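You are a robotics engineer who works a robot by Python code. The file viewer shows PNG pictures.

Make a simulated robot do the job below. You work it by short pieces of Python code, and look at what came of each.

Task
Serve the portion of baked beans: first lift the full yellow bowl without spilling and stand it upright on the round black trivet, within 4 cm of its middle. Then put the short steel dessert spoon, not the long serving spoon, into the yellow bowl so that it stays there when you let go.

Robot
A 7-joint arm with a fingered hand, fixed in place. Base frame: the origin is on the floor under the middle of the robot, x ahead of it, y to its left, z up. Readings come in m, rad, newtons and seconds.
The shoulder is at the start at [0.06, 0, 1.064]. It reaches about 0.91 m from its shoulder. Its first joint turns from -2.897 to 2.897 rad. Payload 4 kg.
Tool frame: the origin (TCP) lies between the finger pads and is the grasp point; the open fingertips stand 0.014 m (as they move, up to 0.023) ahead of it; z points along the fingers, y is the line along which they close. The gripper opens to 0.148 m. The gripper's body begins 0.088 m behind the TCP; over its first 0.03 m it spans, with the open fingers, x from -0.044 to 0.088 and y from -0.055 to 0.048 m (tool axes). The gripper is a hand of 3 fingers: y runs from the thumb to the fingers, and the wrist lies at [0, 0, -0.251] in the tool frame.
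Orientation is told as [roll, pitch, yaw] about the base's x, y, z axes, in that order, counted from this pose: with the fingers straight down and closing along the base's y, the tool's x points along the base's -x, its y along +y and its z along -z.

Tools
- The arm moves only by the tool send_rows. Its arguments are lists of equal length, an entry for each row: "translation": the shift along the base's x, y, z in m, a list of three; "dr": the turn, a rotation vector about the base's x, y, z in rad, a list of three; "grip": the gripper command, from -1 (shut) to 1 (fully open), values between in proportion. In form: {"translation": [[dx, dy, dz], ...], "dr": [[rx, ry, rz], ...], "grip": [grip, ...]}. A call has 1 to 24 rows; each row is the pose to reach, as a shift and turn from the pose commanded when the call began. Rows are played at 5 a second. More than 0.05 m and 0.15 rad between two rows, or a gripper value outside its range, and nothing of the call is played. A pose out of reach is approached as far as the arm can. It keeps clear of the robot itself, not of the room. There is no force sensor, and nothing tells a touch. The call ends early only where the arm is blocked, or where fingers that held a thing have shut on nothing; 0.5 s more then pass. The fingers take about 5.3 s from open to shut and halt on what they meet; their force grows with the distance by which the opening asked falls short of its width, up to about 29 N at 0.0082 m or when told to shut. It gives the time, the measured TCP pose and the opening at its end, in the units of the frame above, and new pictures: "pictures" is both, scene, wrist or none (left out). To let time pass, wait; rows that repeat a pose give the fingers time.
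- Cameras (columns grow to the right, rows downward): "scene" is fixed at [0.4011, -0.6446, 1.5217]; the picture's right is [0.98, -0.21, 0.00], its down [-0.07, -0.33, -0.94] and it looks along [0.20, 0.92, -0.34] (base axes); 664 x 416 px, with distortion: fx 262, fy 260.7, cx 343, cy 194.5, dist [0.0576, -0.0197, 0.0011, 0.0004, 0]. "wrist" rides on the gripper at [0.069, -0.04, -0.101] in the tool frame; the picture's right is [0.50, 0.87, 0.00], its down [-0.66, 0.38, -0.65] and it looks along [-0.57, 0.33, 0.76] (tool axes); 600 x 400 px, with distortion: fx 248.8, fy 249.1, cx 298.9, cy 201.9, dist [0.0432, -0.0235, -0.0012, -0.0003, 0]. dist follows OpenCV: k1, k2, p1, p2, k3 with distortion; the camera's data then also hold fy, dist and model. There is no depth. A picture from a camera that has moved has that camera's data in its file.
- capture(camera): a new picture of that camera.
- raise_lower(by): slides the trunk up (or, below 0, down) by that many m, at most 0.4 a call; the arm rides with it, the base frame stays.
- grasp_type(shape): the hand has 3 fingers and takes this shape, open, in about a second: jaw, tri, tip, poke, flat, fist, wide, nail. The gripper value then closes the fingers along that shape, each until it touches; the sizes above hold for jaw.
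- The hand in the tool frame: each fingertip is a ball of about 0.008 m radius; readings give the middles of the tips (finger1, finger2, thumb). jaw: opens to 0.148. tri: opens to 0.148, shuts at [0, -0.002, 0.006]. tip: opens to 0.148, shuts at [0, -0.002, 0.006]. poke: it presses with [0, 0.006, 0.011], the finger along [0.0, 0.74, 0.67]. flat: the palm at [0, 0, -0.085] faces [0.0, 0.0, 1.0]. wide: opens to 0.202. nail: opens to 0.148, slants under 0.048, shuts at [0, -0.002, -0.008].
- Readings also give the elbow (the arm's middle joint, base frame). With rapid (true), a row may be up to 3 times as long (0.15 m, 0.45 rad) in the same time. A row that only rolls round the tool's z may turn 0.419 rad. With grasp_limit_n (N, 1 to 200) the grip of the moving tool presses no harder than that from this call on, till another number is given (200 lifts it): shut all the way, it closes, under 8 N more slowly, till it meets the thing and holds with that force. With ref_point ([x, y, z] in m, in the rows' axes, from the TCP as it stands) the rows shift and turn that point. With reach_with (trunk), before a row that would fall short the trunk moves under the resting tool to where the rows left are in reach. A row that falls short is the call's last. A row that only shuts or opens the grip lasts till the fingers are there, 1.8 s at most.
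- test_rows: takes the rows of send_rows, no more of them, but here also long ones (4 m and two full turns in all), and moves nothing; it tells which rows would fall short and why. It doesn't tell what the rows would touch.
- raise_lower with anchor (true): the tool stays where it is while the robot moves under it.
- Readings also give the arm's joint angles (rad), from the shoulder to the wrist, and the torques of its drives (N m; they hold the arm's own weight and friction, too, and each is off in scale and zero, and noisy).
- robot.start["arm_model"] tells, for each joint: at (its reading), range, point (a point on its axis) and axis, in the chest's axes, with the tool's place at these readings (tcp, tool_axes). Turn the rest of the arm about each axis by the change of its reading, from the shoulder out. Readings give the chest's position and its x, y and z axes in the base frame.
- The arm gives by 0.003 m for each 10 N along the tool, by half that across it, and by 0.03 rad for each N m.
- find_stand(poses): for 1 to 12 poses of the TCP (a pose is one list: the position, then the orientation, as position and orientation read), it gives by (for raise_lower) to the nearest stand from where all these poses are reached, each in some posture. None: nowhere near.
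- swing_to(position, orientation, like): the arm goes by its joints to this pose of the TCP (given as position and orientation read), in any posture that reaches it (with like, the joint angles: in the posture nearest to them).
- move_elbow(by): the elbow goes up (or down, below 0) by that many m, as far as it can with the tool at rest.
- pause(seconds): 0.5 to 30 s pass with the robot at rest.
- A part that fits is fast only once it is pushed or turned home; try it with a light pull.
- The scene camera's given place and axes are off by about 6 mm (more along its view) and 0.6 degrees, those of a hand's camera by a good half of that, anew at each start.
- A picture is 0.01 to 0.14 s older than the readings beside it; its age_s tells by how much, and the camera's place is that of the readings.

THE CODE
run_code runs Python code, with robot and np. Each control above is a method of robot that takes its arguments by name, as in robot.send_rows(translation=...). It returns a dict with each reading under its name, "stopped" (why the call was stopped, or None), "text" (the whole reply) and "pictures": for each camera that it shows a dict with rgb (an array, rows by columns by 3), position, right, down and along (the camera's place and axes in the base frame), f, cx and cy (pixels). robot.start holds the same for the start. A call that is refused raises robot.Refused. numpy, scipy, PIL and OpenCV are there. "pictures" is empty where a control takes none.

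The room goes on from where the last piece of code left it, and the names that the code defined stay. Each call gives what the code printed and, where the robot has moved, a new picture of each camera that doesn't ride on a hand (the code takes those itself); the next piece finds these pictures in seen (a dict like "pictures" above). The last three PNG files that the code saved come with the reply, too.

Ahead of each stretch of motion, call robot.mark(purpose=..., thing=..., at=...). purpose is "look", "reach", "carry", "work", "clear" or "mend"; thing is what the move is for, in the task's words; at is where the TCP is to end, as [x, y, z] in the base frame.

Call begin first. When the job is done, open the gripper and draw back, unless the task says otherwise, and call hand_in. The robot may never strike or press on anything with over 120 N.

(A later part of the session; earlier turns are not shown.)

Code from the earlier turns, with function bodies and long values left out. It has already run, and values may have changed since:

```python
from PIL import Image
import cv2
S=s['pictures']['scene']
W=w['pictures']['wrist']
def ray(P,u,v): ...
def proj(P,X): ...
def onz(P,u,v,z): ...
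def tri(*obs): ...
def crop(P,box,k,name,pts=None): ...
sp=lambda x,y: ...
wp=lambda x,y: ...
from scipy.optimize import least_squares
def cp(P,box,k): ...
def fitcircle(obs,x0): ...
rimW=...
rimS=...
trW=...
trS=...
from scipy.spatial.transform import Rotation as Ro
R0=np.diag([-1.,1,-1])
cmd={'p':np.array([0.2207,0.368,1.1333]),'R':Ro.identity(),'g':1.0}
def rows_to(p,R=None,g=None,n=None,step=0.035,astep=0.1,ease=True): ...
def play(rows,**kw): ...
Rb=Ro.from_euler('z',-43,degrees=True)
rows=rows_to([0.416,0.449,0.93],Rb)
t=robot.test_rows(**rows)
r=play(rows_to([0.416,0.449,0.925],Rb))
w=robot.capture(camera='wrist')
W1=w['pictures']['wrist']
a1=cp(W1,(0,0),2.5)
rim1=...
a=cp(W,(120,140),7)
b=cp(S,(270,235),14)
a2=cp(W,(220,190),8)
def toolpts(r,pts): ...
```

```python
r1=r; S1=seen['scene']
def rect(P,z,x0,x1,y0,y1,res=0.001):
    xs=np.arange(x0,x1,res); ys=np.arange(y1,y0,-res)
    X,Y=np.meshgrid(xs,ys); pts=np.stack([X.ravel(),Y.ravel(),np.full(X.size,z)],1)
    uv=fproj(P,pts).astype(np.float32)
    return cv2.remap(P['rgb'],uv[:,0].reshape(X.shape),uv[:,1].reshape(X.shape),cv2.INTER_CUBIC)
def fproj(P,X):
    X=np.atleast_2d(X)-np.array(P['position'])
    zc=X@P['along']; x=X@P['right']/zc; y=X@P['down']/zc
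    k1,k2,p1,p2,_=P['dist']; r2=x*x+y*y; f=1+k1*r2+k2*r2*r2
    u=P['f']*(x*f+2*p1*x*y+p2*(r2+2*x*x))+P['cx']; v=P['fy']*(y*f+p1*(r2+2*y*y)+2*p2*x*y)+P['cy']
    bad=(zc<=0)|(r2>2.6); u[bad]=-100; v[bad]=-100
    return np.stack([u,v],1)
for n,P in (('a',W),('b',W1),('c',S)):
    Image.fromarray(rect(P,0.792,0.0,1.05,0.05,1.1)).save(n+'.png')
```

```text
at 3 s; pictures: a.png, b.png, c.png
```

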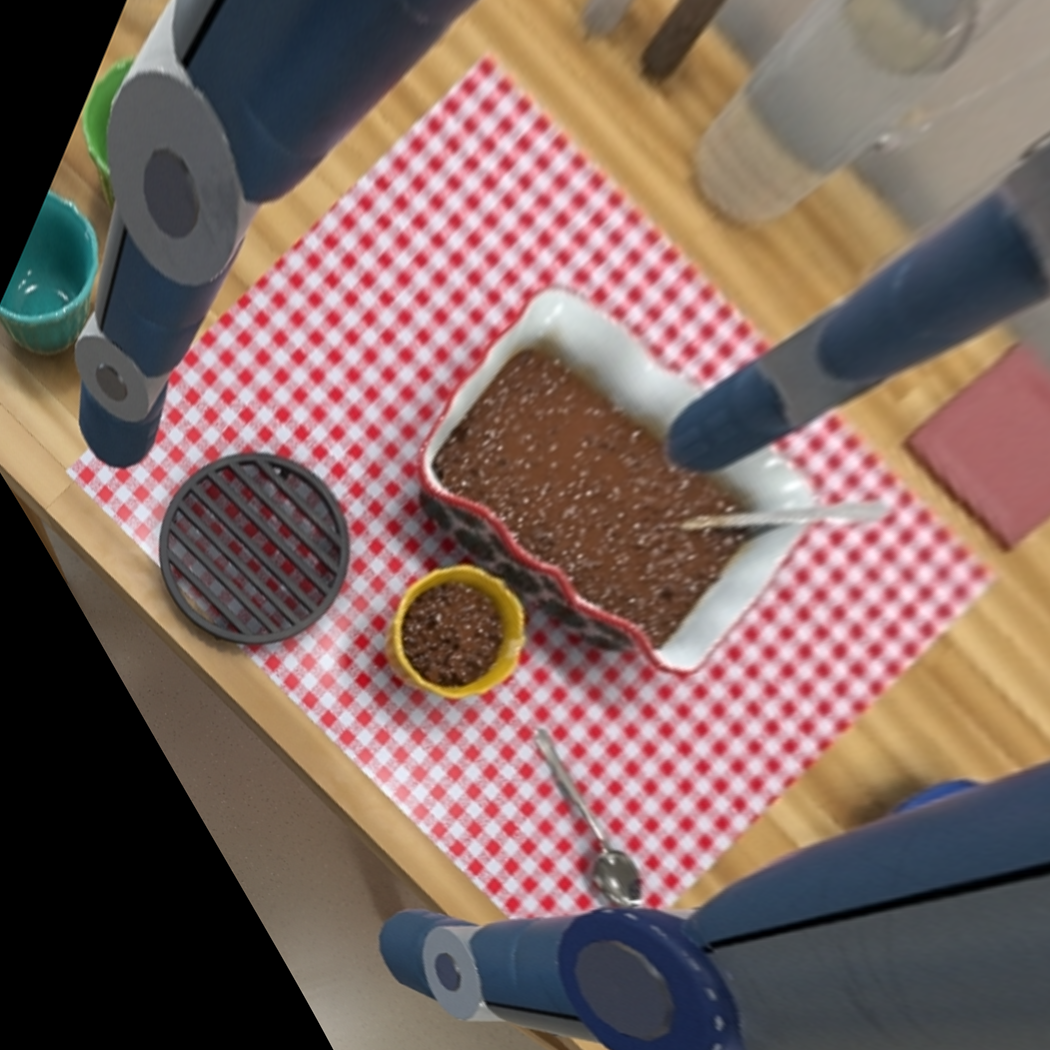

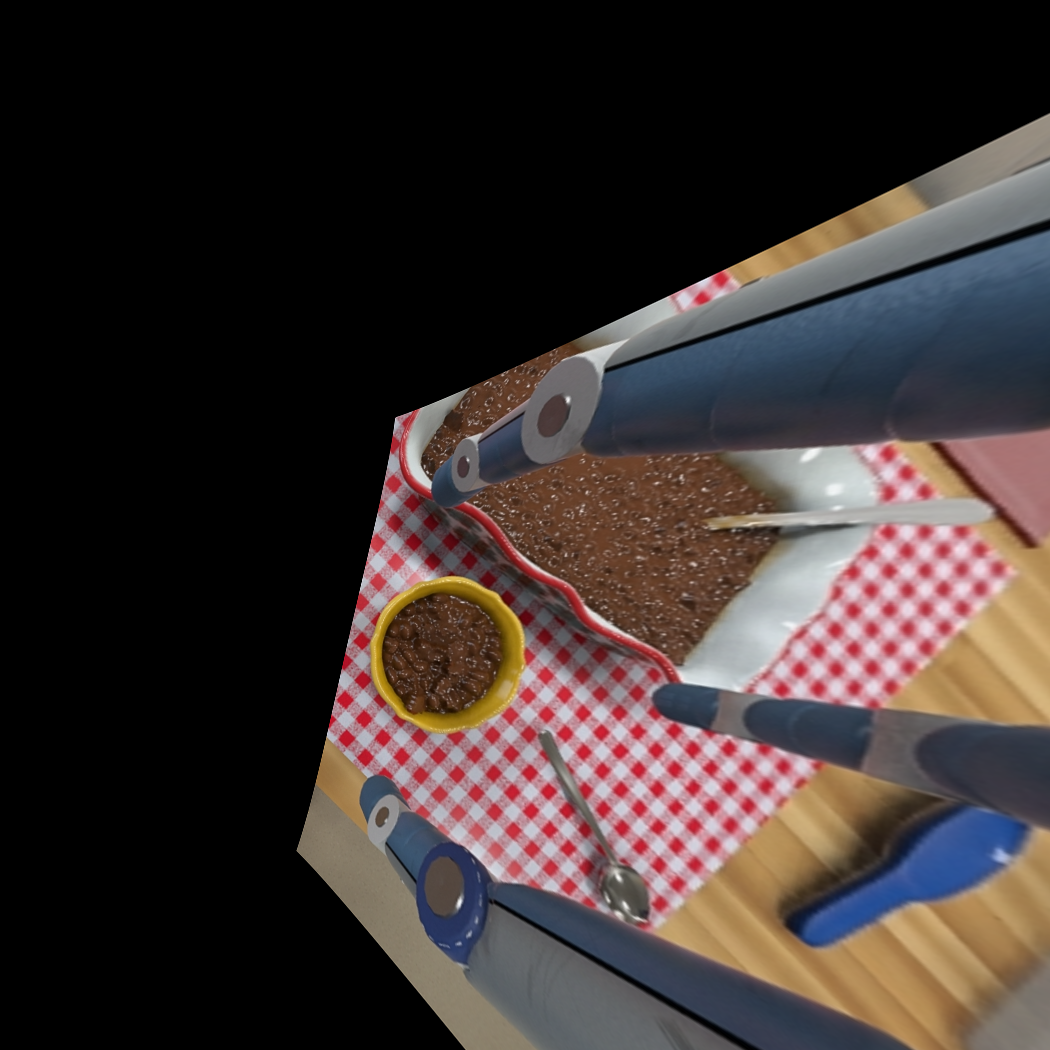

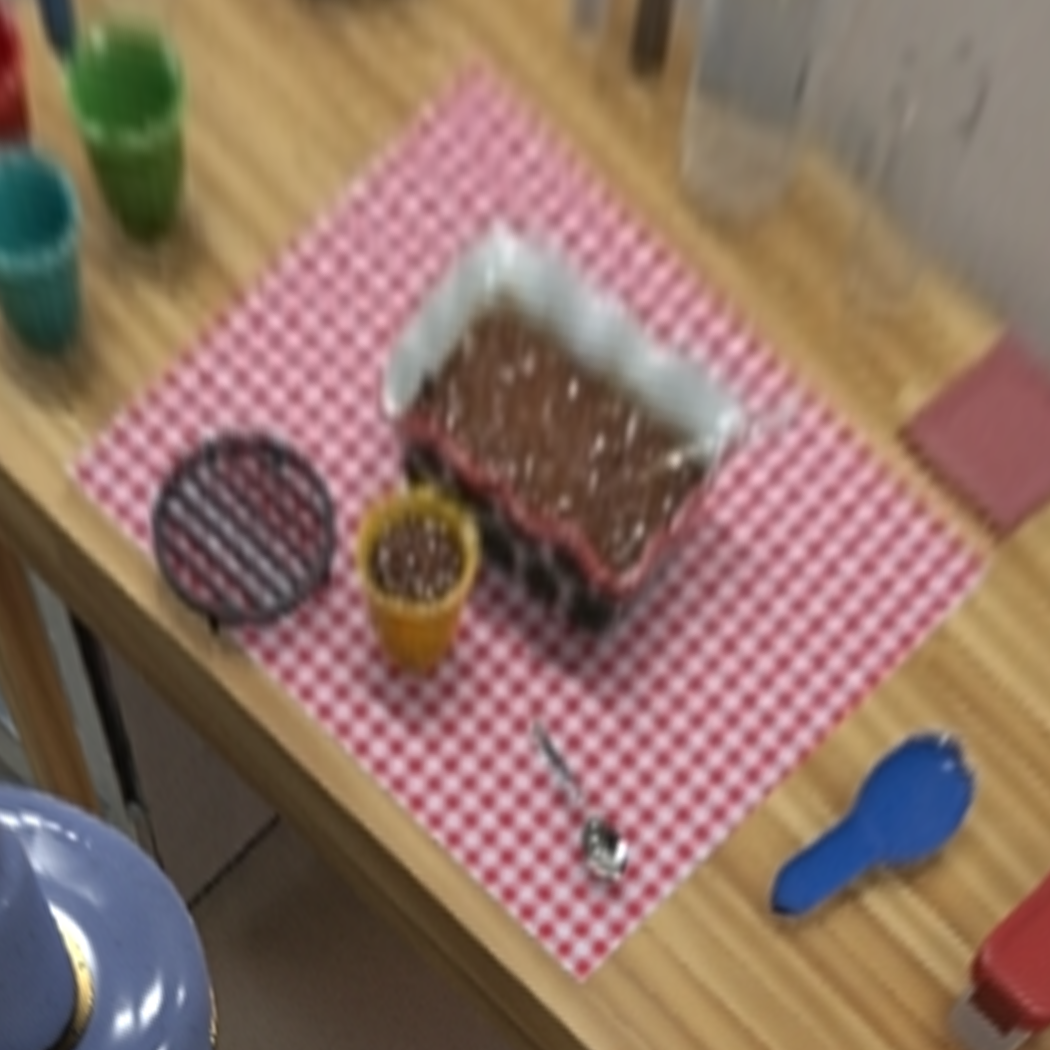

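```python
from scipy import ndimage as ni
from scipy.spatial import cKDTree
def corr(P,e):
    Q=dict(P); A=np.stack([P['right'],P['down'],P['along']],1)
    Q['position']=np.array(P['position'])+A@e[:3]; B=A@Ro.from_rotvec(e[3:6]).as_matrix()
    Q['right'],Q['down'],Q['along']=B[:,0],B[:,1],B[:,2]; return Q
def squares(P,e=np.zeros(6),z=0.792,thr=0.8):
    Q=corr(P,e); im=rect(Q,z,0.0,1.05,0.05,1.1).astype(np.float32)
    g=(im[...,0]-im[...,1])/(im[...,0]+20)
    k=np.arange(-15,16); X,Y=np.meshgrid(k,k); per=31.
    T=(np.cos(2*np.pi*(X+Y)/2**.5/per)+np.cos(2*np.pi*(X-Y)/2**.5/per)).astype(np.float32)
    m=cv2.matchTemplate(g,T,cv2.TM_CCOEFF_NORMED)
    pk=np.argwhere((m==ni.maximum_filter(m,15))&(m>thr)); out=[]
    for i,j in pk:
        if 0<i<m.shape[0]-1 and 0<j<m.shape[1]-1:
            di=.5*(m[i-1,j]-m[i+1,j])/(m[i-1,j]-2*m[i,j]+m[i+1,j]); dj=.5*(m[i,j-1]-m[i,j+1])/(m[i,j-1]-2*m[i,j]+m[i,j+1])
            out.append([(j+dj+15)*.001,1.1-(i+di+15)*.001,z])
    out=np.array(out); return out,fproj(Q,out)
Xa,ua=squares(W);Xb,ub=squares(W1);Xc,uc=squares(S,thr=.75)
print(len(Xa),len(Xb),len(Xc))
def match(A,B,t):
    d,i=cKDTree(B[:,:2]).query(A[:,:2]); k=np.where(d<t)[0]; return k,i[k]
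ia,ib=match(Xa,Xb,0.011); ja,jc=match(Xa,Xc,0.011)
k=Xa[ia,0]<0.75; ia,ib=ia[k],ib[k]
print(len(ia),len(ja))
def vonz(P,uv,z):
    K=np.array([[P['f'],0,P['cx']],[0,P['fy'],P['cy']],[0,0,1]])
    xy=cv2.undistortPointsIter(np.array(uv,float).reshape(-1,1,2),K,np.array(P['dist']),None,None,(3,100,1e-9))[:,0]
    d=xy[:,:1]*P['right']+xy[:,1:]*P['down']+P['along']; o=np.array(P['position'])
    return o+d*((z-o[2])/d[:,2:])
tips1=toolpts(r1,r1['fingertips']); tips0=toolpts(robot.start,robot.start['fingertips'])
tw=np.array([a1(*p)[1:] for p in [(1214,235),(760,678),(331,230)]])
c1=cp(S1,(250,190),9)
ts1=np.array([c1(*p)[1:] for p in [(351,384),(564,451),(291,522)]])
ts0=np.array([sp(*p)[1:] for p in [(200,214),(427,198),(287,279)]])
def res(p,ft=1):
    ew,es,z=p[:6],p[6:12],p[12]
    A,B,C=corr(corr(W,ew),p[13:19]),corr(corr(W1,ew),p[19:25]),corr(S,es)
    return np.concatenate([((vonz(A,ua[ia],z)-vonz(B,ub[ib],z))[:,:2]/0.0007).ravel(),((vonz(A,ua[ja],z)-vonz(C,uc[jc],z))[:,:2]/0.0015).ravel(),
      ew/np.array([.003,.003,.004,.005,.005,.005]),es/np.array([.005,.005,.008,.008,.008,.008]),p[13:25]/np.tile([.0004]*3+[.001]*3,2),
      ft*((fproj(corr(W1,ew),tips1)-tw)/np.array([[3],[1],[3]])).ravel(),((fproj(C,tips1)-ts1)/.5).ravel(),((fproj(C,tips0)-ts0)/.5).ravel()])
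for ft in (0,1):
    o=least_squares(res,np.r_[np.zeros(12),.792,np.zeros(12)],args=(ft,),loss='soft_l1',x_scale=.001)
    print(o.x.round(4),np.sqrt(np.mean(o.fun**2)),o.fun[-18:].round(1)); print(np.sqrt(np.diag(np.linalg.inv(o.jac.T@o.jac)))[:13].round(4))
ew,es,zt=o.x[:6],o.x[6:12],o.x[12]
Wc,W1c,Sc=corr(corr(W,ew),o.x[13:19]),corr(corr(W1,ew),o.x[19:25]),corr(S,es)
re=lambda obs,P:[(P,u,v) for _,u,v in obs]
print(fitcircle(re(rimW,Wc)+re(rim1,W1c)+re(rimS,Sc),[.41,.45,.85,.055]))
print(fitcircle(re(trW,Wc)+re(trS,Sc),[.24,.54,.81,.09]))
```

```text
387 142 273
95 219
[-2.400e-03 -1.100e-03  5.700e-03 -5.200e-03 -8.000e-04 -7.600e-03
  5.900e-03  4.300e-03  3.000e-04  3.500e-03 -2.000e-04 -3.000e-04
  7.973e-01  2.000e-04  0.000e+00  1.000e-04 -2.000e-04 -8.000e-04
  1.000e-04 -3.000e-04 -0.000e+00 -0.000e+00  0.000e+00  7.000e-04
 -3.000e-04] 1.3618114512977124 [-0.   0.  -0.   0.  -0.   0.  -0.1  0.2 -0.3 -0.4  0.1 -0.  -0.2  0.8
 -0.6 -0.  -0.2  0.4]
[0.0014 0.001  0.0012 0.0012 0.0024 0.0028 0.0036 0.0016 0.0028 0.0009
 0.0034 0.0013 0.0016]
[-4.000e-03  2.000e-04  5.200e-03 -4.800e-03 -1.300e-03 -7.100e-03
  5.600e-03  4.400e-03  2.100e-03  3.700e-03 -0.000e+00  1.000e-04
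  7.993e-01  3.000e-04 -3.000e-04  0.000e+00  1.000e-04 -5.000e-04
  1.000e-04 -2.000e-04  1.000e-04 -0.000e+00 -1.000e-04  6.000e-04
 -3.000e-04] 1.3569167644957232 [ 0.3  0.4 -0.6 -0.  -0.2  1.1 -0.2  0.4 -0.4 -0.1 -0.   0.3 -0.6  1.
 -0.8  0.2 -0.6  0.7]
[0.0007 0.0005 0.0008 0.0011 0.0022 0.0025 0.0033 0.0015 0.0025 0.0009
 0.003  0.0012 0.001 ]
(array([0.4211, 0.4467, 0.8556, 0.0565]), array([-0.0009,  0.0004, -0.0005,  0.0008, -0.    ,  0.0006,  0.    ,
       -0.0025, -0.0027,  0.0002, -0.0014, -0.001 ,  0.    ,  0.0006,
        0.0006,  0.0001,  0.0004, -0.0013, -0.0011, -0.0002, -0.0003,
       -0.0007, -0.0016, -0.0005, -0.0012, -0.0007, -0.0026,  0.001 ,
        0.0013,  0.0044,  0.0031,  0.0017, -0.    ,  0.0018,  0.0031,
       -0.0009]))
(array([0.2544, 0.5385, 0.8127, 0.0898]), array([ 0.0009, -0.0017, -0.0001,  0.0003, -0.001 , -0.0007, -0.0015,
       -0.0016, -0.0008, -0.0009,  0.0008, -0.0002, -0.0022, -0.0017,
       -0.0009,  0.0021,  0.001 ,  0.0025,  0.0002, -0.    ,  0.0009,
        0.0006,  0.0025,  0.0013]))
at 3 s; pictures: none, as the robot has not moved
```

```python
robot.mark(purpose='reach',thing='yellow bowl',at=[0.421,0.447,0.852])
rows=rows_to([0.4205,0.4468,0.852],n=5)
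for k in range(2):
    rows['translation'].append(rows['translation'][-1]);rows['dr'].append(rows['dr'][-1]);rows['grip'].append(-1.)
r2=play(rows,grasp_limit_n=16,pictures='both')
W2=robot.capture(camera='wrist')['pictures']['wrist'];S2=robot.capture(camera='scene')['pictures']['scene']
Image.fromarray(W2['rgb']).resize((1500,1000),Image.LANCZOS).save('w.png')
crop(S2,(255,205,345,285),12,'s.png')
```

```text
time_s: 8.0
position: [0.4208, 0.4473, 0.8524]
orientation: [-0.003, 0.001, -0.749]
opening: 0.0959
shape: jaw
fingertips: [[0.048, 0.0276, 0.0059], [-0.0469, 0.0275, 0.0067], [0.0007, -0.0589, 0.006]]
joint angles: [-0.965, 0.892, -0.129, 1.258, 0.12, 1.002, -0.005]
joint torques: [-0.35, -14.23, -0.17, -5.52, 0.17, 0.03, 0.14]
elbow: [0.2251, 0.2326, 1.2457]
joints allow a turn about the tool's z of: [3.491, -3.491]
trunk travel left (down, up): [-0.499, 0.091]
chest position: [-0.0, 0.0005, 1.0634]
chest axes: [[1.0, 0.0, -0.0003], [0.0, 1.0, -0.0004], [0.0003, 0.0004, 1.0]]
cmd [0.4205 0.4468 0.852 ] [ 0.    0.   -0.75]
at 8 s; pictures: scene, w.png, s.png
```

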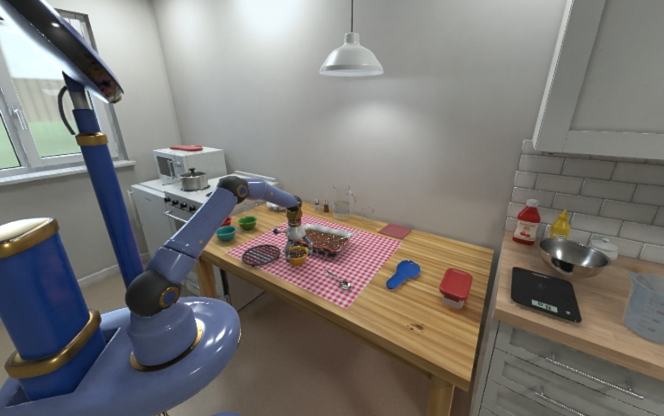

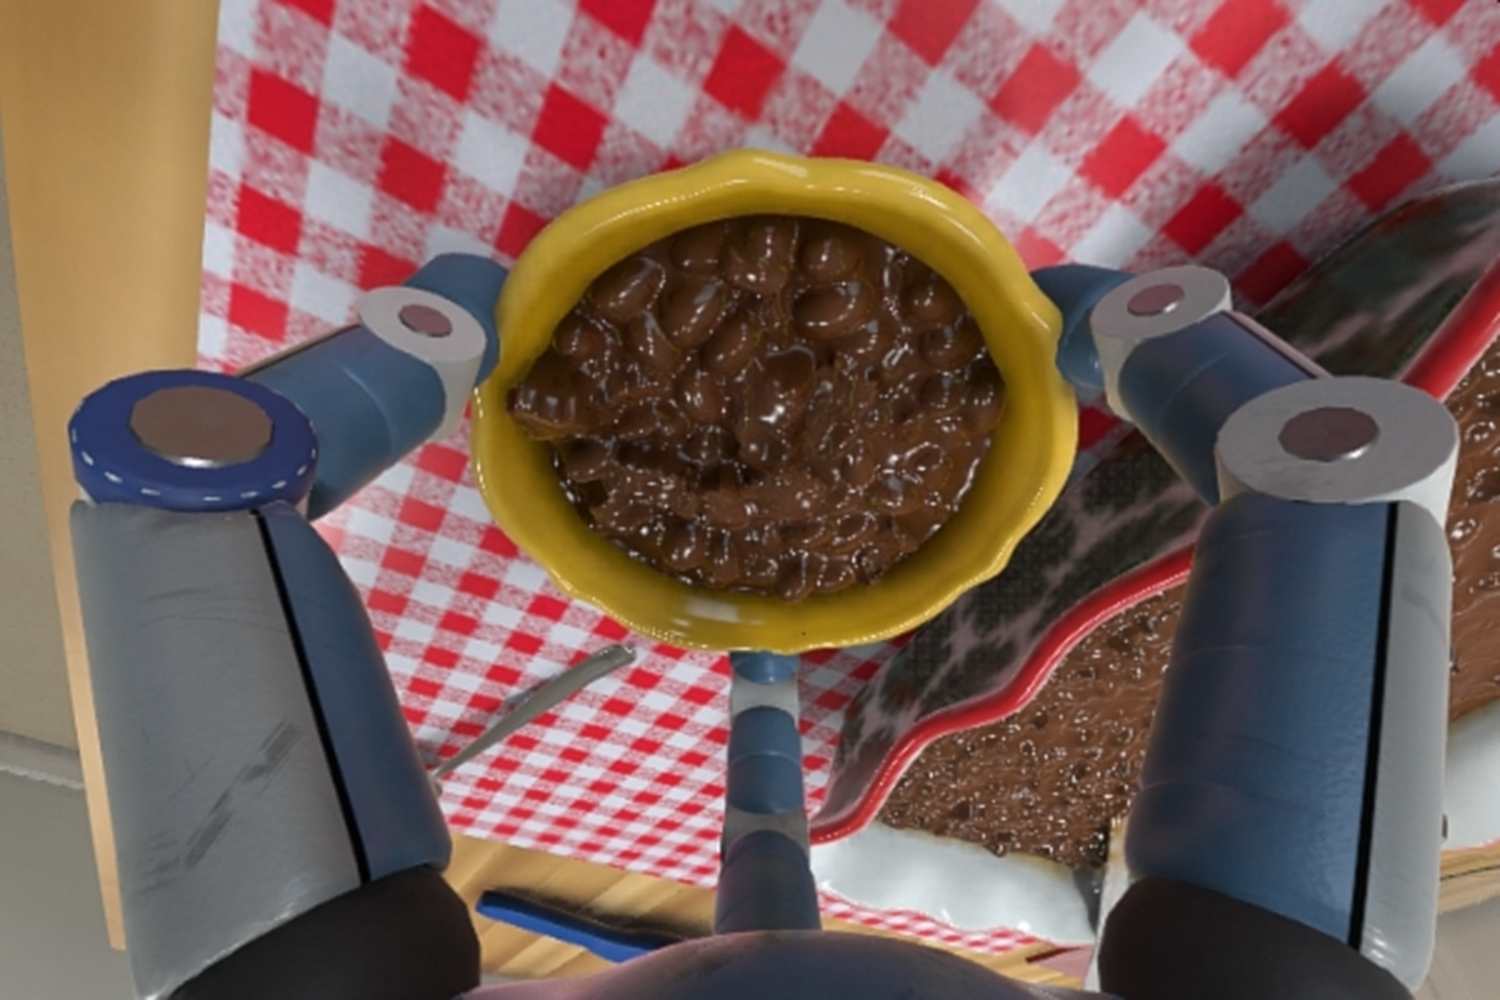

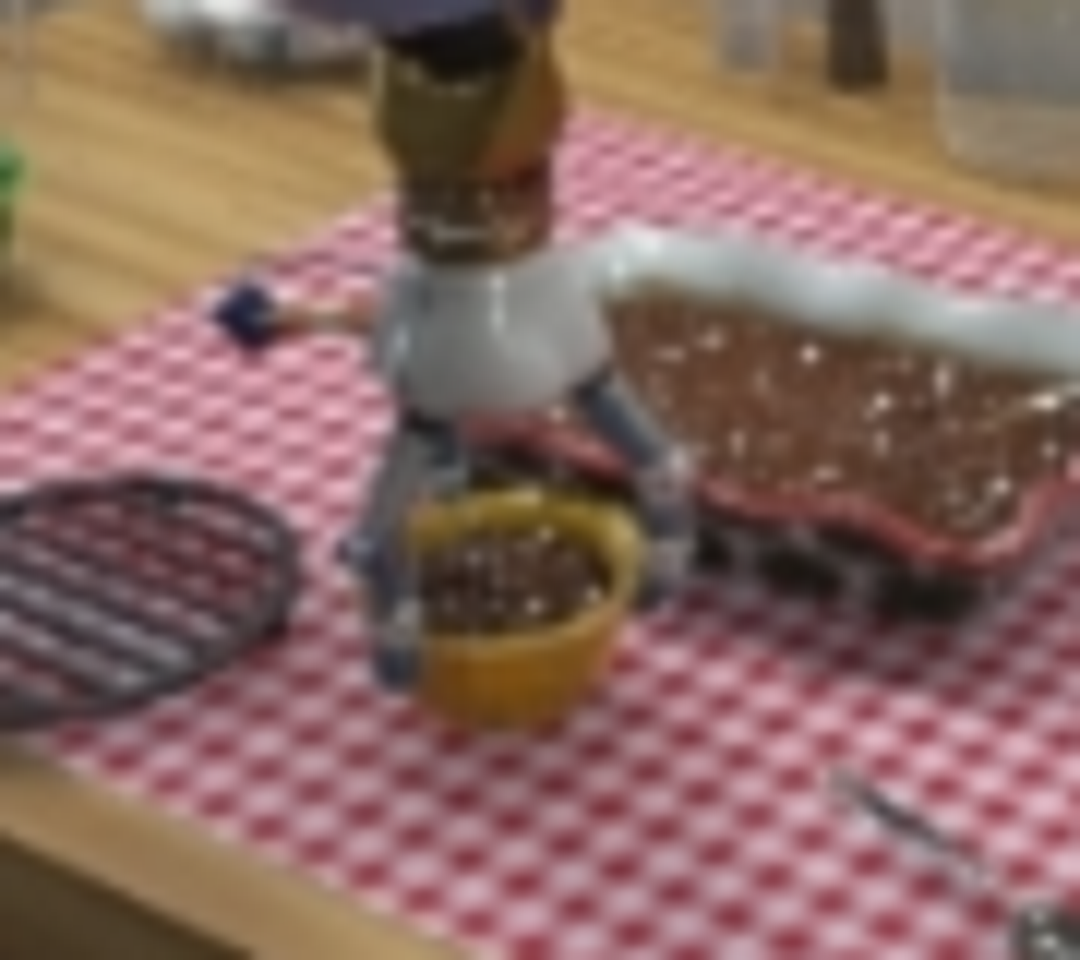

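```python
robot.mark(purpose='carry',thing='yellow bowl',at=[0.254,0.539,0.868])
r3=play(rows_to([0.417,0.447,0.902],n=6))
W3=robot.capture(camera='wrist')['pictures']['wrist'];S3=robot.capture(camera='scene')['pictures']['scene']
Image.fromarray(W3['rgb']).resize((1500,1000),Image.LANCZOS).save('w.png')
crop(S3,(235,195,345,285),11,'s.png')
```

```text
time_s: 9.8
position: [0.4186, 0.4472, 0.9026]
orientation: [-0.003, 0.003, -0.749]
opening: 0.0958
shape: jaw
fingertips: [[0.048, 0.0276, 0.0059], [-0.0469, 0.0272, 0.0059], [0.0007, -0.0589, 0.006]]
joint angles: [-0.97, 0.813, -0.131, 1.237, 0.108, 1.101, 0.007]
joint torques: [-0.06, -14.12, -0.12, -5.78, 0.15, -0.06, 0.11]
elbow: [0.2147, 0.2198, 1.2679]
joints allow a turn about the tool's z of: [3.316, -3.491]
trunk travel left (down, up): [-0.499, 0.091]
chest position: [-0.0, 0.0005, 1.0635]
chest axes: [[1.0, 0.0, -0.0003], [0.0, 1.0, -0.0004], [0.0003, 0.0004, 1.0]]
cmd [0.417 0.447 0.902] [ 0.    0.   -0.75]
at 10 s; pictures: scene, w.png, s.png
```

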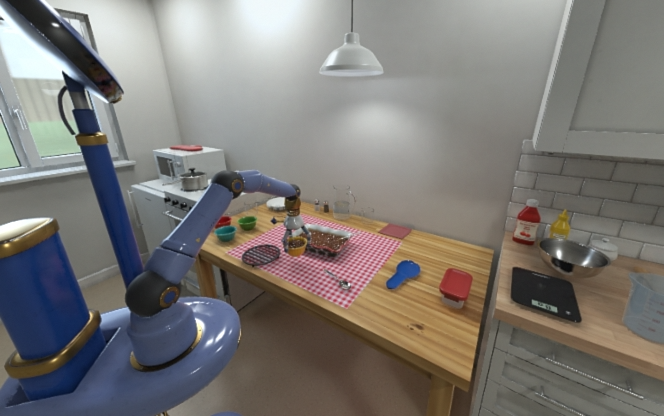

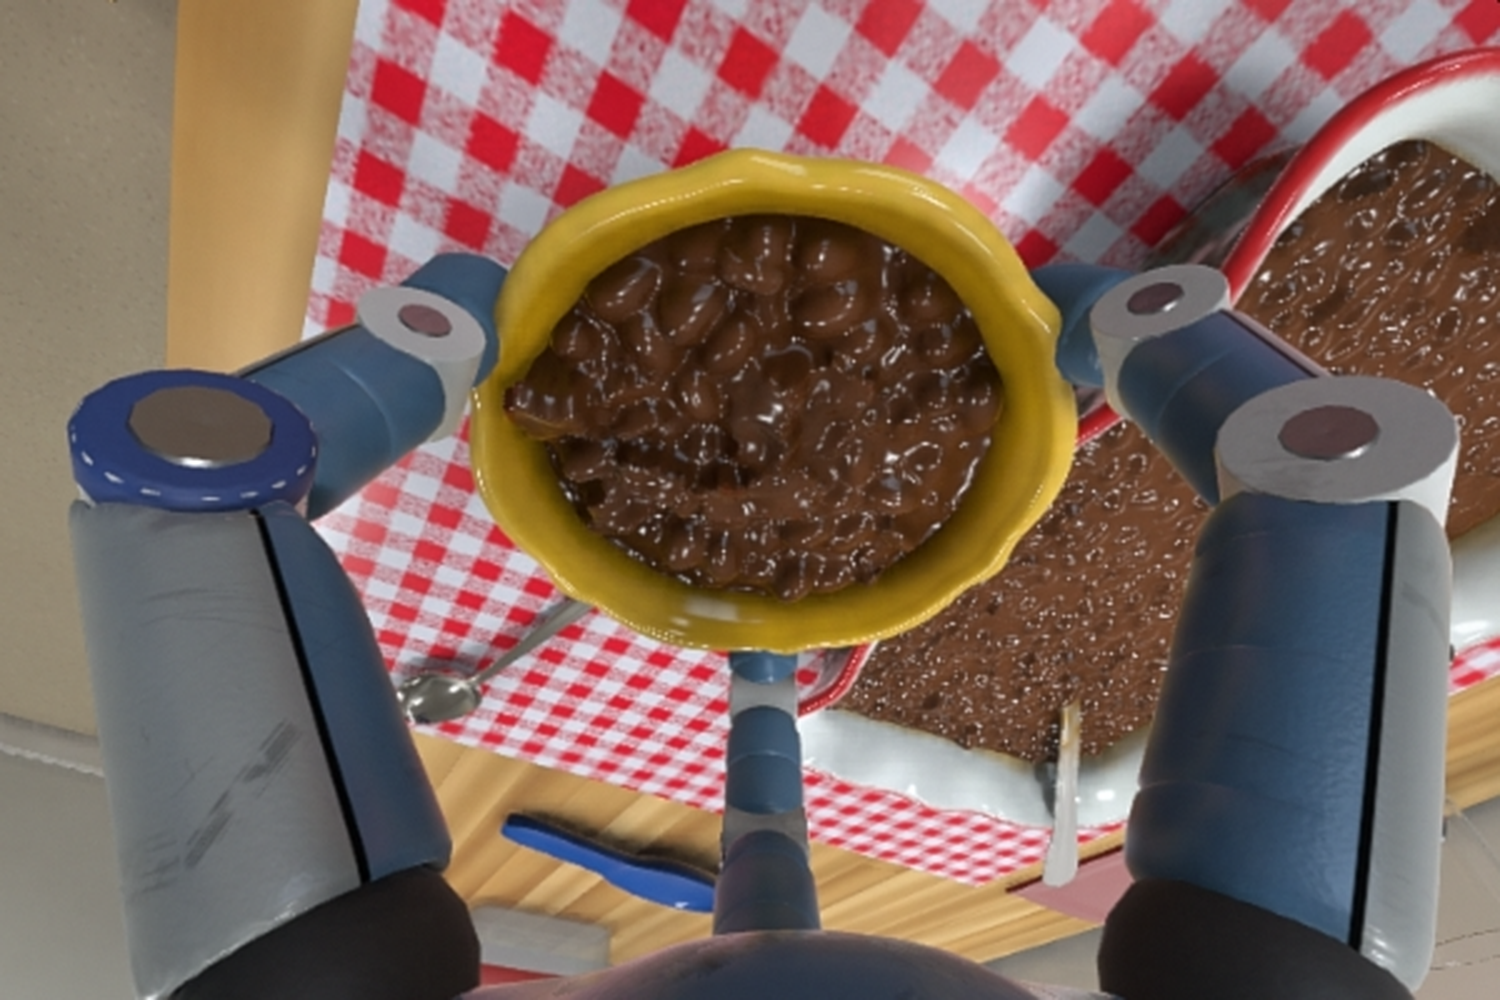

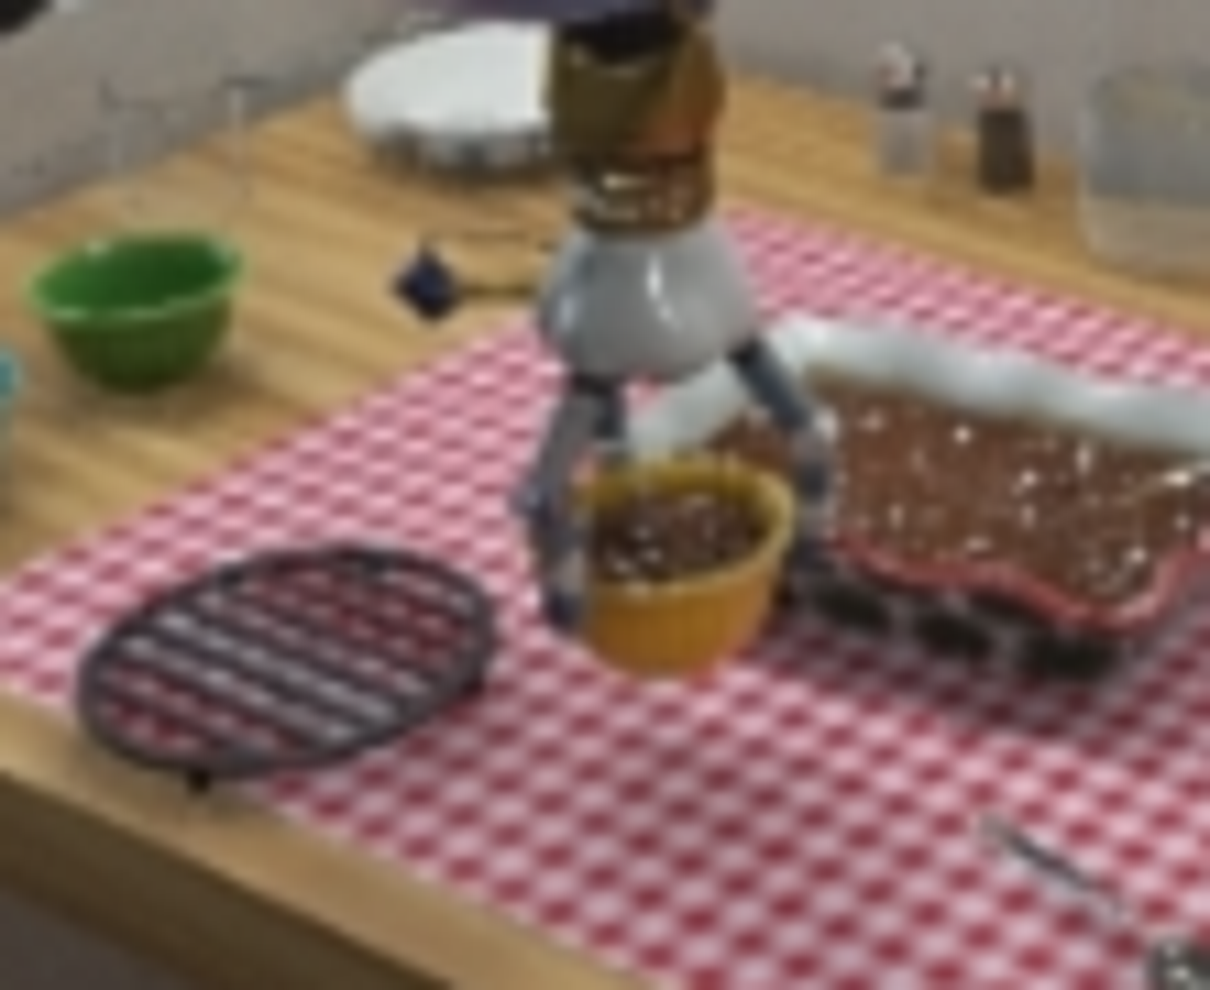

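```python
robot.mark(purpose='carry',thing='yellow bowl',at=[0.254,0.539,0.868])
rows=rows_to([0.254,0.5385,0.890],n=13)
for i,t in enumerate(rows['translation']): t[2]=-0.012*max(0,(i-7)/5)**1.5
r4=play(rows)
c=robot.capture(camera='wrist');W4=c['pictures']['wrist'];S4=robot.capture(camera='scene')['pictures']['scene']
Image.fromarray(W4['rgb']).resize((1500,1000),Image.LANCZOS).save('w.png')
crop(S4,(215,195,325,285),11,'s.png')
```

```text
time_s: 12.8
position: [0.2544, 0.5393, 0.89]
orientation: [-0.003, 0.001, -0.749]
opening: 0.096
shape: jaw
fingertips: [[0.0483, 0.027, 0.0052], [-0.0475, 0.0263, 0.0063], [0.0001, -0.0593, 0.0057]]
joint angles: [-1.281, 0.827, -0.098, 1.251, 0.084, 1.068, 0.351]
joint torques: [0.14, -14.56, 0.19, -5.65, 0.15, -0.14, 0.09]
elbow: [0.1413, 0.2584, 1.2641]
joints allow a turn about the tool's z of: [2.967, -3.84]
trunk travel left (down, up): [-0.499, 0.091]
chest position: [-0.0002, 0.0006, 1.0635]
chest axes: [[1.0, 0.0, -0.0001], [0.0, 1.0, -0.0005], [0.0001, 0.0005, 1.0]]
cmd [0.254  0.5385 0.89  ] [ 0.    0.   -0.75]
at 13 s; pictures: scene, w.png, s.png
```

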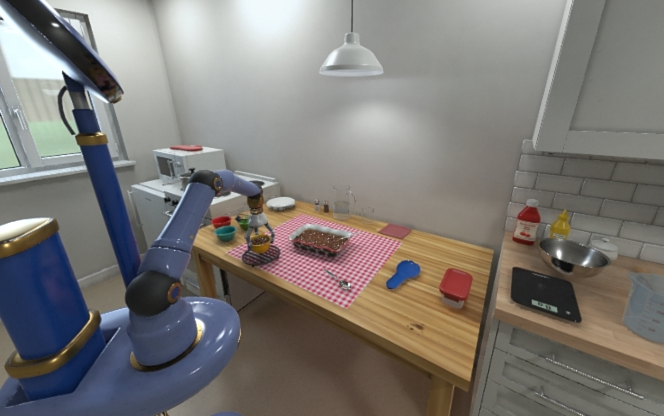

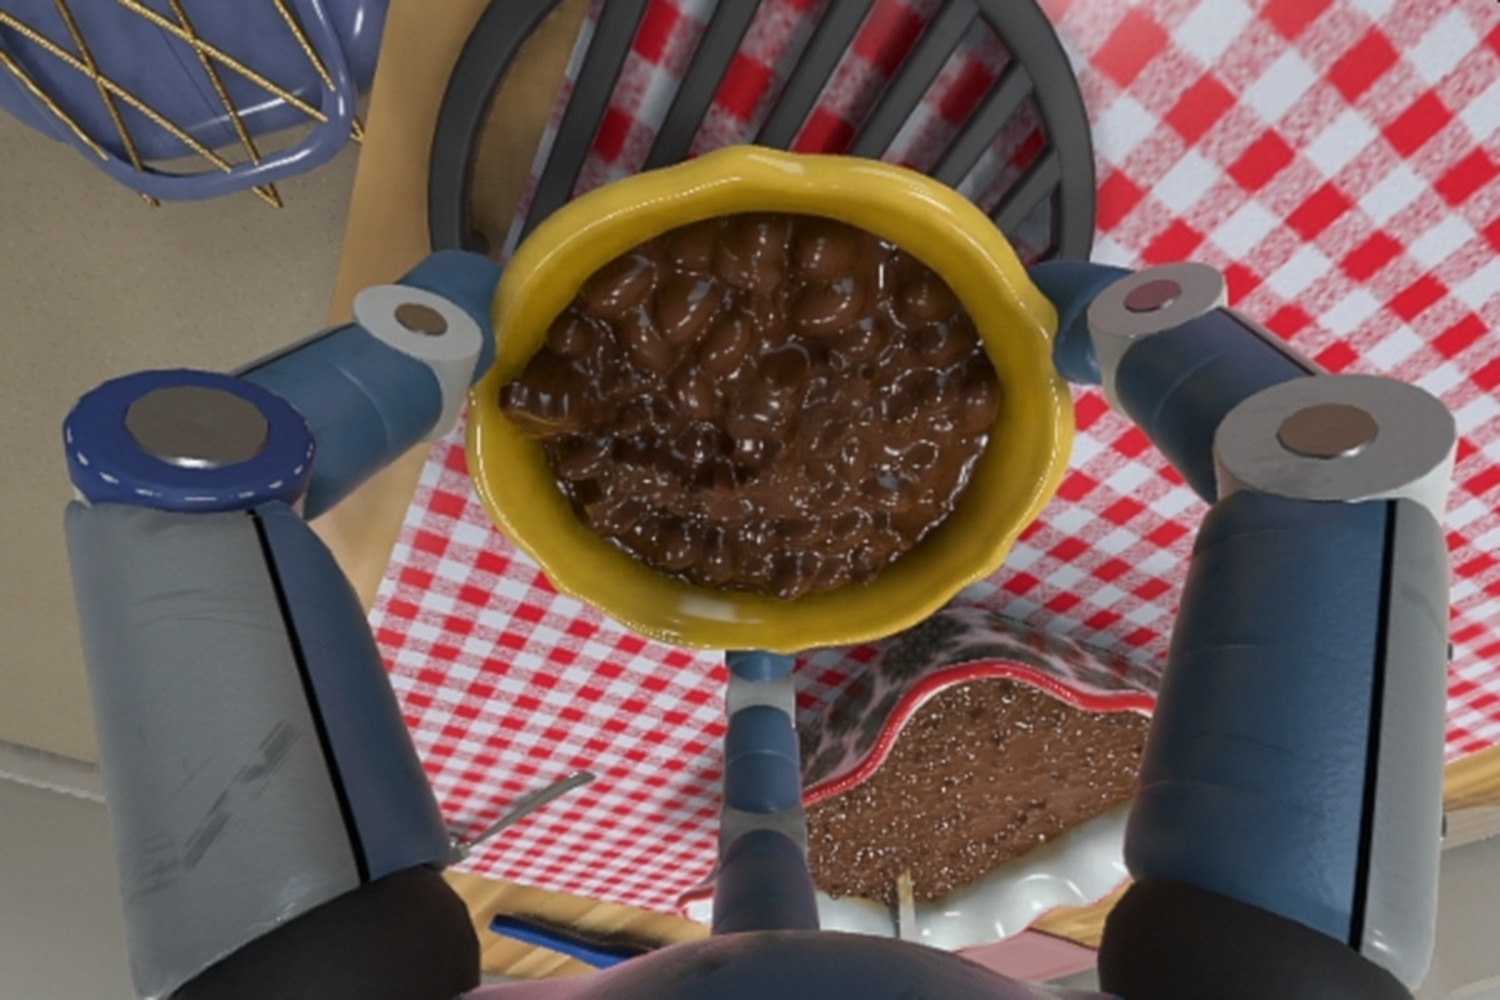

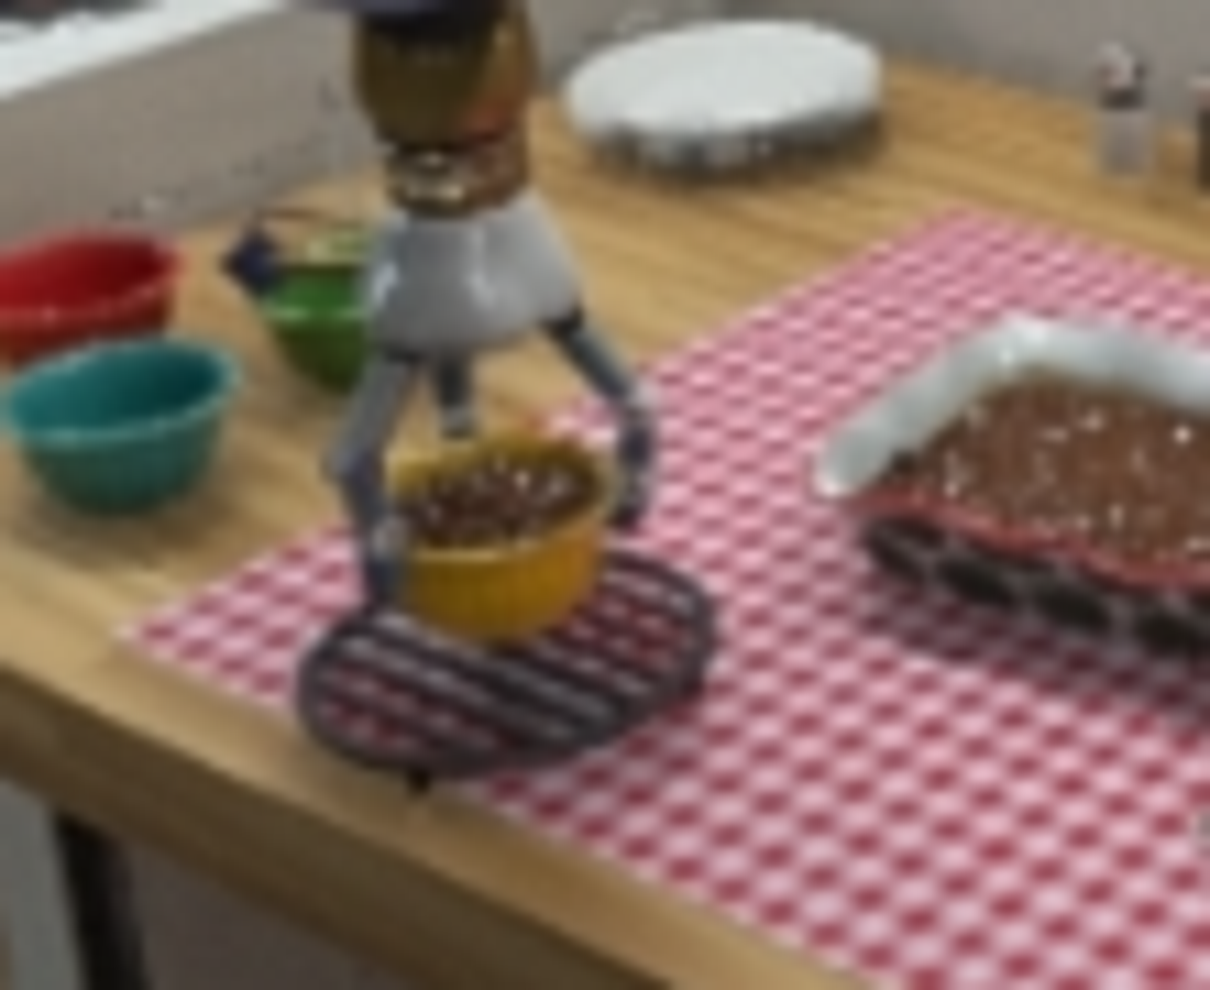

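```python
def bundle(views):
    global ew,es,zt
    D=[squares(P,ew,zt) for P in views]; DS=squares(S,es,zt,.75)
    pairs=[(i,j,*match(D[i][0],D[j][0],0.005)) for i in range(len(views)) for j in range(i+1,len(views))]
    ps=match(D[0][0],DS[0],0.006); n=len(views)
    def res(p):
        e,s,z=p[:6],p[6:12],p[12]; C=[corr(corr(P,e),p[13+6*i:19+6*i]) for i,P in enumerate(views)]; CS=corr(S,s)
        X=[vonz(C[i],D[i][1],z) for i in range(n)]
        sg=[np.linalg.norm(D[i][0]-views[i]['position'],axis=1)**2/(views[i]['position'][2]-.8)*.2/249 for i in range(n)]
        out=[((X[i][a]-X[j][b])[:,:2]/np.hypot(np.hypot(sg[i][a],sg[j][b]),.0002)[:,None]).ravel() for i,j,a,b in pairs if len(a)]
        out+=[((X[0][ps[0]]-vonz(CS,DS[1][ps[1]],z))[:,:2]/.0015).ravel(),e/np.array([.003,.003,.004,.005,.005,.005]),s/np.array([.005,.005,.008,.008,.008,.008]),p[13:]/np.tile([.0004]*3+[.001]*3,n),
          ((fproj(corr(W1,e),tips1)-tw)/np.array([[3],[1],[3]])).ravel(),((fproj(CS,tips1)-ts1)/.5).ravel(),((fproj(CS,tips0)-ts0)/.5).ravel()]
        return np.concatenate(out)
    o=least_squares(res,np.r_[ew,es,zt,np.zeros(6*n)],loss='soft_l1',x_scale=.001)
    ew,es,zt=o.x[:6],o.x[6:12],o.x[12]
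    print(ew.round(4),es.round(4),zt.round(4),np.sqrt(np.mean(o.fun**2)).round(2)); print(o.x[13:].reshape(-1,6).round(4))
    return [corr(corr(P,ew),o.x[13+6*i:19+6*i]) for i,P in enumerate(views)]
np.set_printoptions(suppress=True)
Wc,W1c,W2c,W3c,W4c=bundle([W,W1,W2,W3,W4]); Sc=corr(S,es)
ims=[]
for z in np.arange(.808,.826,.002):
    A=rect(Wc,z,.15,.36,.43,.645,.0005);B=rect(W4c,z,.15,.36,.43,.645,.0005)
    def grey(I):
        I=I.astype(float); return (np.abs(I[...,0]-I[...,2])<9)&(I.mean(2)<100)&(I.mean(2)>20)
    m=np.zeros(A.shape[:2],bool); m[:,:190]=True; m&=B.sum(2)>0
    print(round(z,3),np.corrcoef(grey(A)[m],grey(B)[m])[0,1].round(3))
z=.816
A=rect(Wc,z,.15,.36,.43,.645,.0003);B=rect(W4c,z,.15,.36,.43,.645,.0003)
Image.fromarray(np.hstack([A,B])).save('a.png')
a4=cp(W4c,(0,0),2.5)
tr4=[a4(*p) for p in [(432,245),(428,180),(440,100),(462,45),(492,0),(1038,0),(1070,60),(1090,130),(1096,200),(1091,255)]]
print(fitcircle(re(trW,Wc)+tr4,[.24,.54,.81,.09]))
crop(W4,(150,0,460,120),5,'w.png')
```

```text
[-0.0032 -0.      0.0053 -0.006  -0.0037 -0.0063] [0.0026 0.005  0.0028 0.0041 0.0016 0.0004] 0.7997 0.39
[[ 0.     -0.0009 -0.0001  0.0005  0.0014  0.0005]
 [-0.0007 -0.0002 -0.0003  0.001   0.0006 -0.0012]
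 [ 0.0001 -0.0002  0.0007 -0.0002 -0.0007  0.0002]
 [ 0.0011  0.0003 -0.0002 -0.0002 -0.0005  0.0008]
 [-0.      0.0009  0.0004 -0.0018 -0.0002 -0.0009]]
0.808 0.331
0.81 0.378
0.812 0.415
0.814 0.444
0.816 0.44
0.818 0.399
0.82 0.336
0.822 0.264
0.824 0.187
(array([0.2529, 0.5365, 0.8172, 0.0883]), array([ 0.0015, -0.001 ,  0.0006,  0.0009, -0.0005, -0.0002, -0.001 ,
       -0.0011, -0.0004, -0.0004,  0.0013,  0.0003, -0.0016, -0.0011,
        0.    ,  0.0003,  0.0005,  0.0003, -0.0002,  0.0003,  0.0003,
        0.0002,  0.0004,  0.0007]))
at 13 s; pictures: a.png, w.png
```

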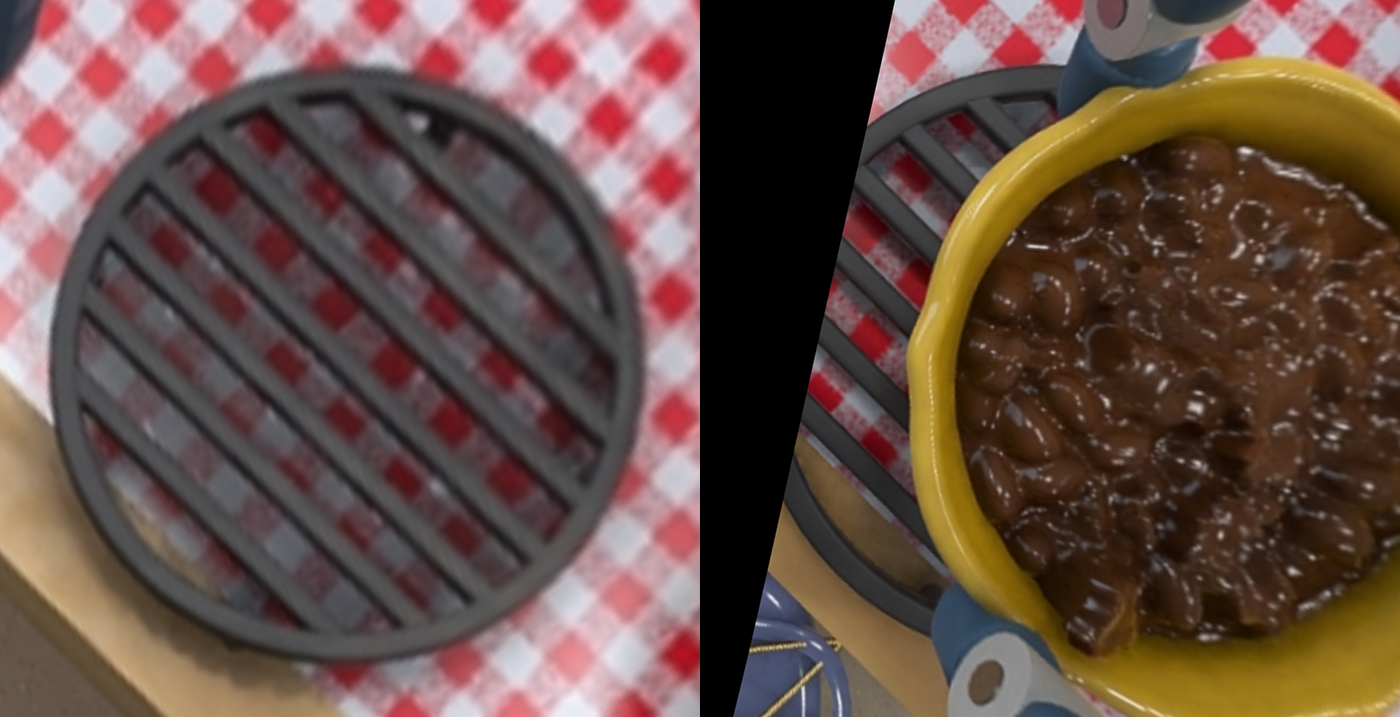

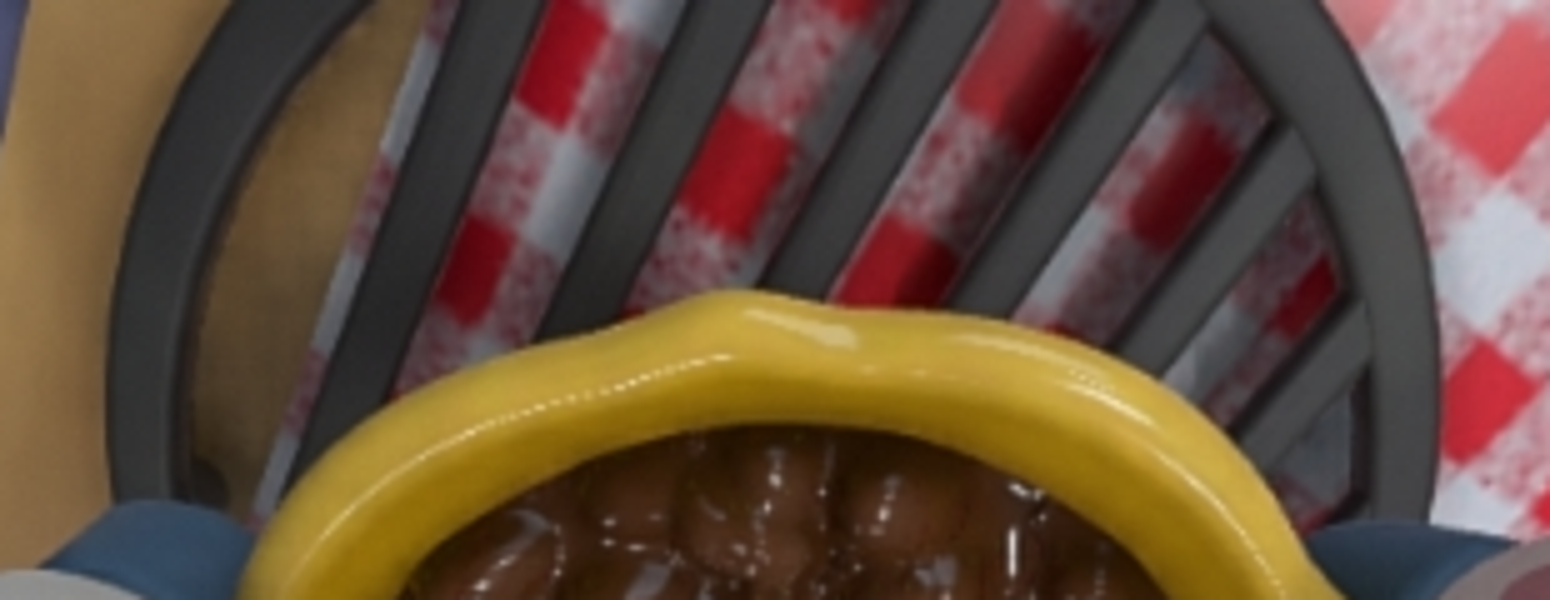

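```python
robot.mark(purpose='carry',thing='yellow bowl',at=[0.254,0.537,0.869])
r5=play(rows_to([0.2535,0.537,0.8685],n=6))
W5=robot.capture(camera='wrist')['pictures']['wrist'];S5=robot.capture(camera='scene')['pictures']['scene']
Image.fromarray(W5['rgb']).resize((1500,1000),Image.LANCZOS).save('w.png')
crop(S5,(215,195,325,285),11,'s.png')
```

```text
time_s: 14.2
position: [0.2538, 0.5365, 0.8684]
orientation: [-0.003, 0.001, -0.749]
opening: 0.0956
shape: jaw
fingertips: [[0.0483, 0.027, 0.0052], [-0.0475, 0.0263, 0.0063], [0.0001, -0.0593, 0.0057]]
joint angles: [-1.278, 0.852, -0.094, 1.274, 0.086, 1.023, 0.347]
joint torques: [-0.21, -14.61, 0.13, -5.48, 0.13, -0.11, 0.1]
elbow: [0.1427, 0.2661, 1.2568]
joints allow a turn about the tool's z of: [3.142, -3.84]
trunk travel left (down, up): [-0.499, 0.091]
chest position: [-0.0002, 0.0006, 1.0635]
chest axes: [[1.0, 0.0, -0.0001], [0.0, 1.0, -0.0004], [0.0001, 0.0004, 1.0]]
cmd [0.2535 0.537  0.8685] [ 0.    0.   -0.75]
at 14 s; pictures: scene, w.png, s.png
```

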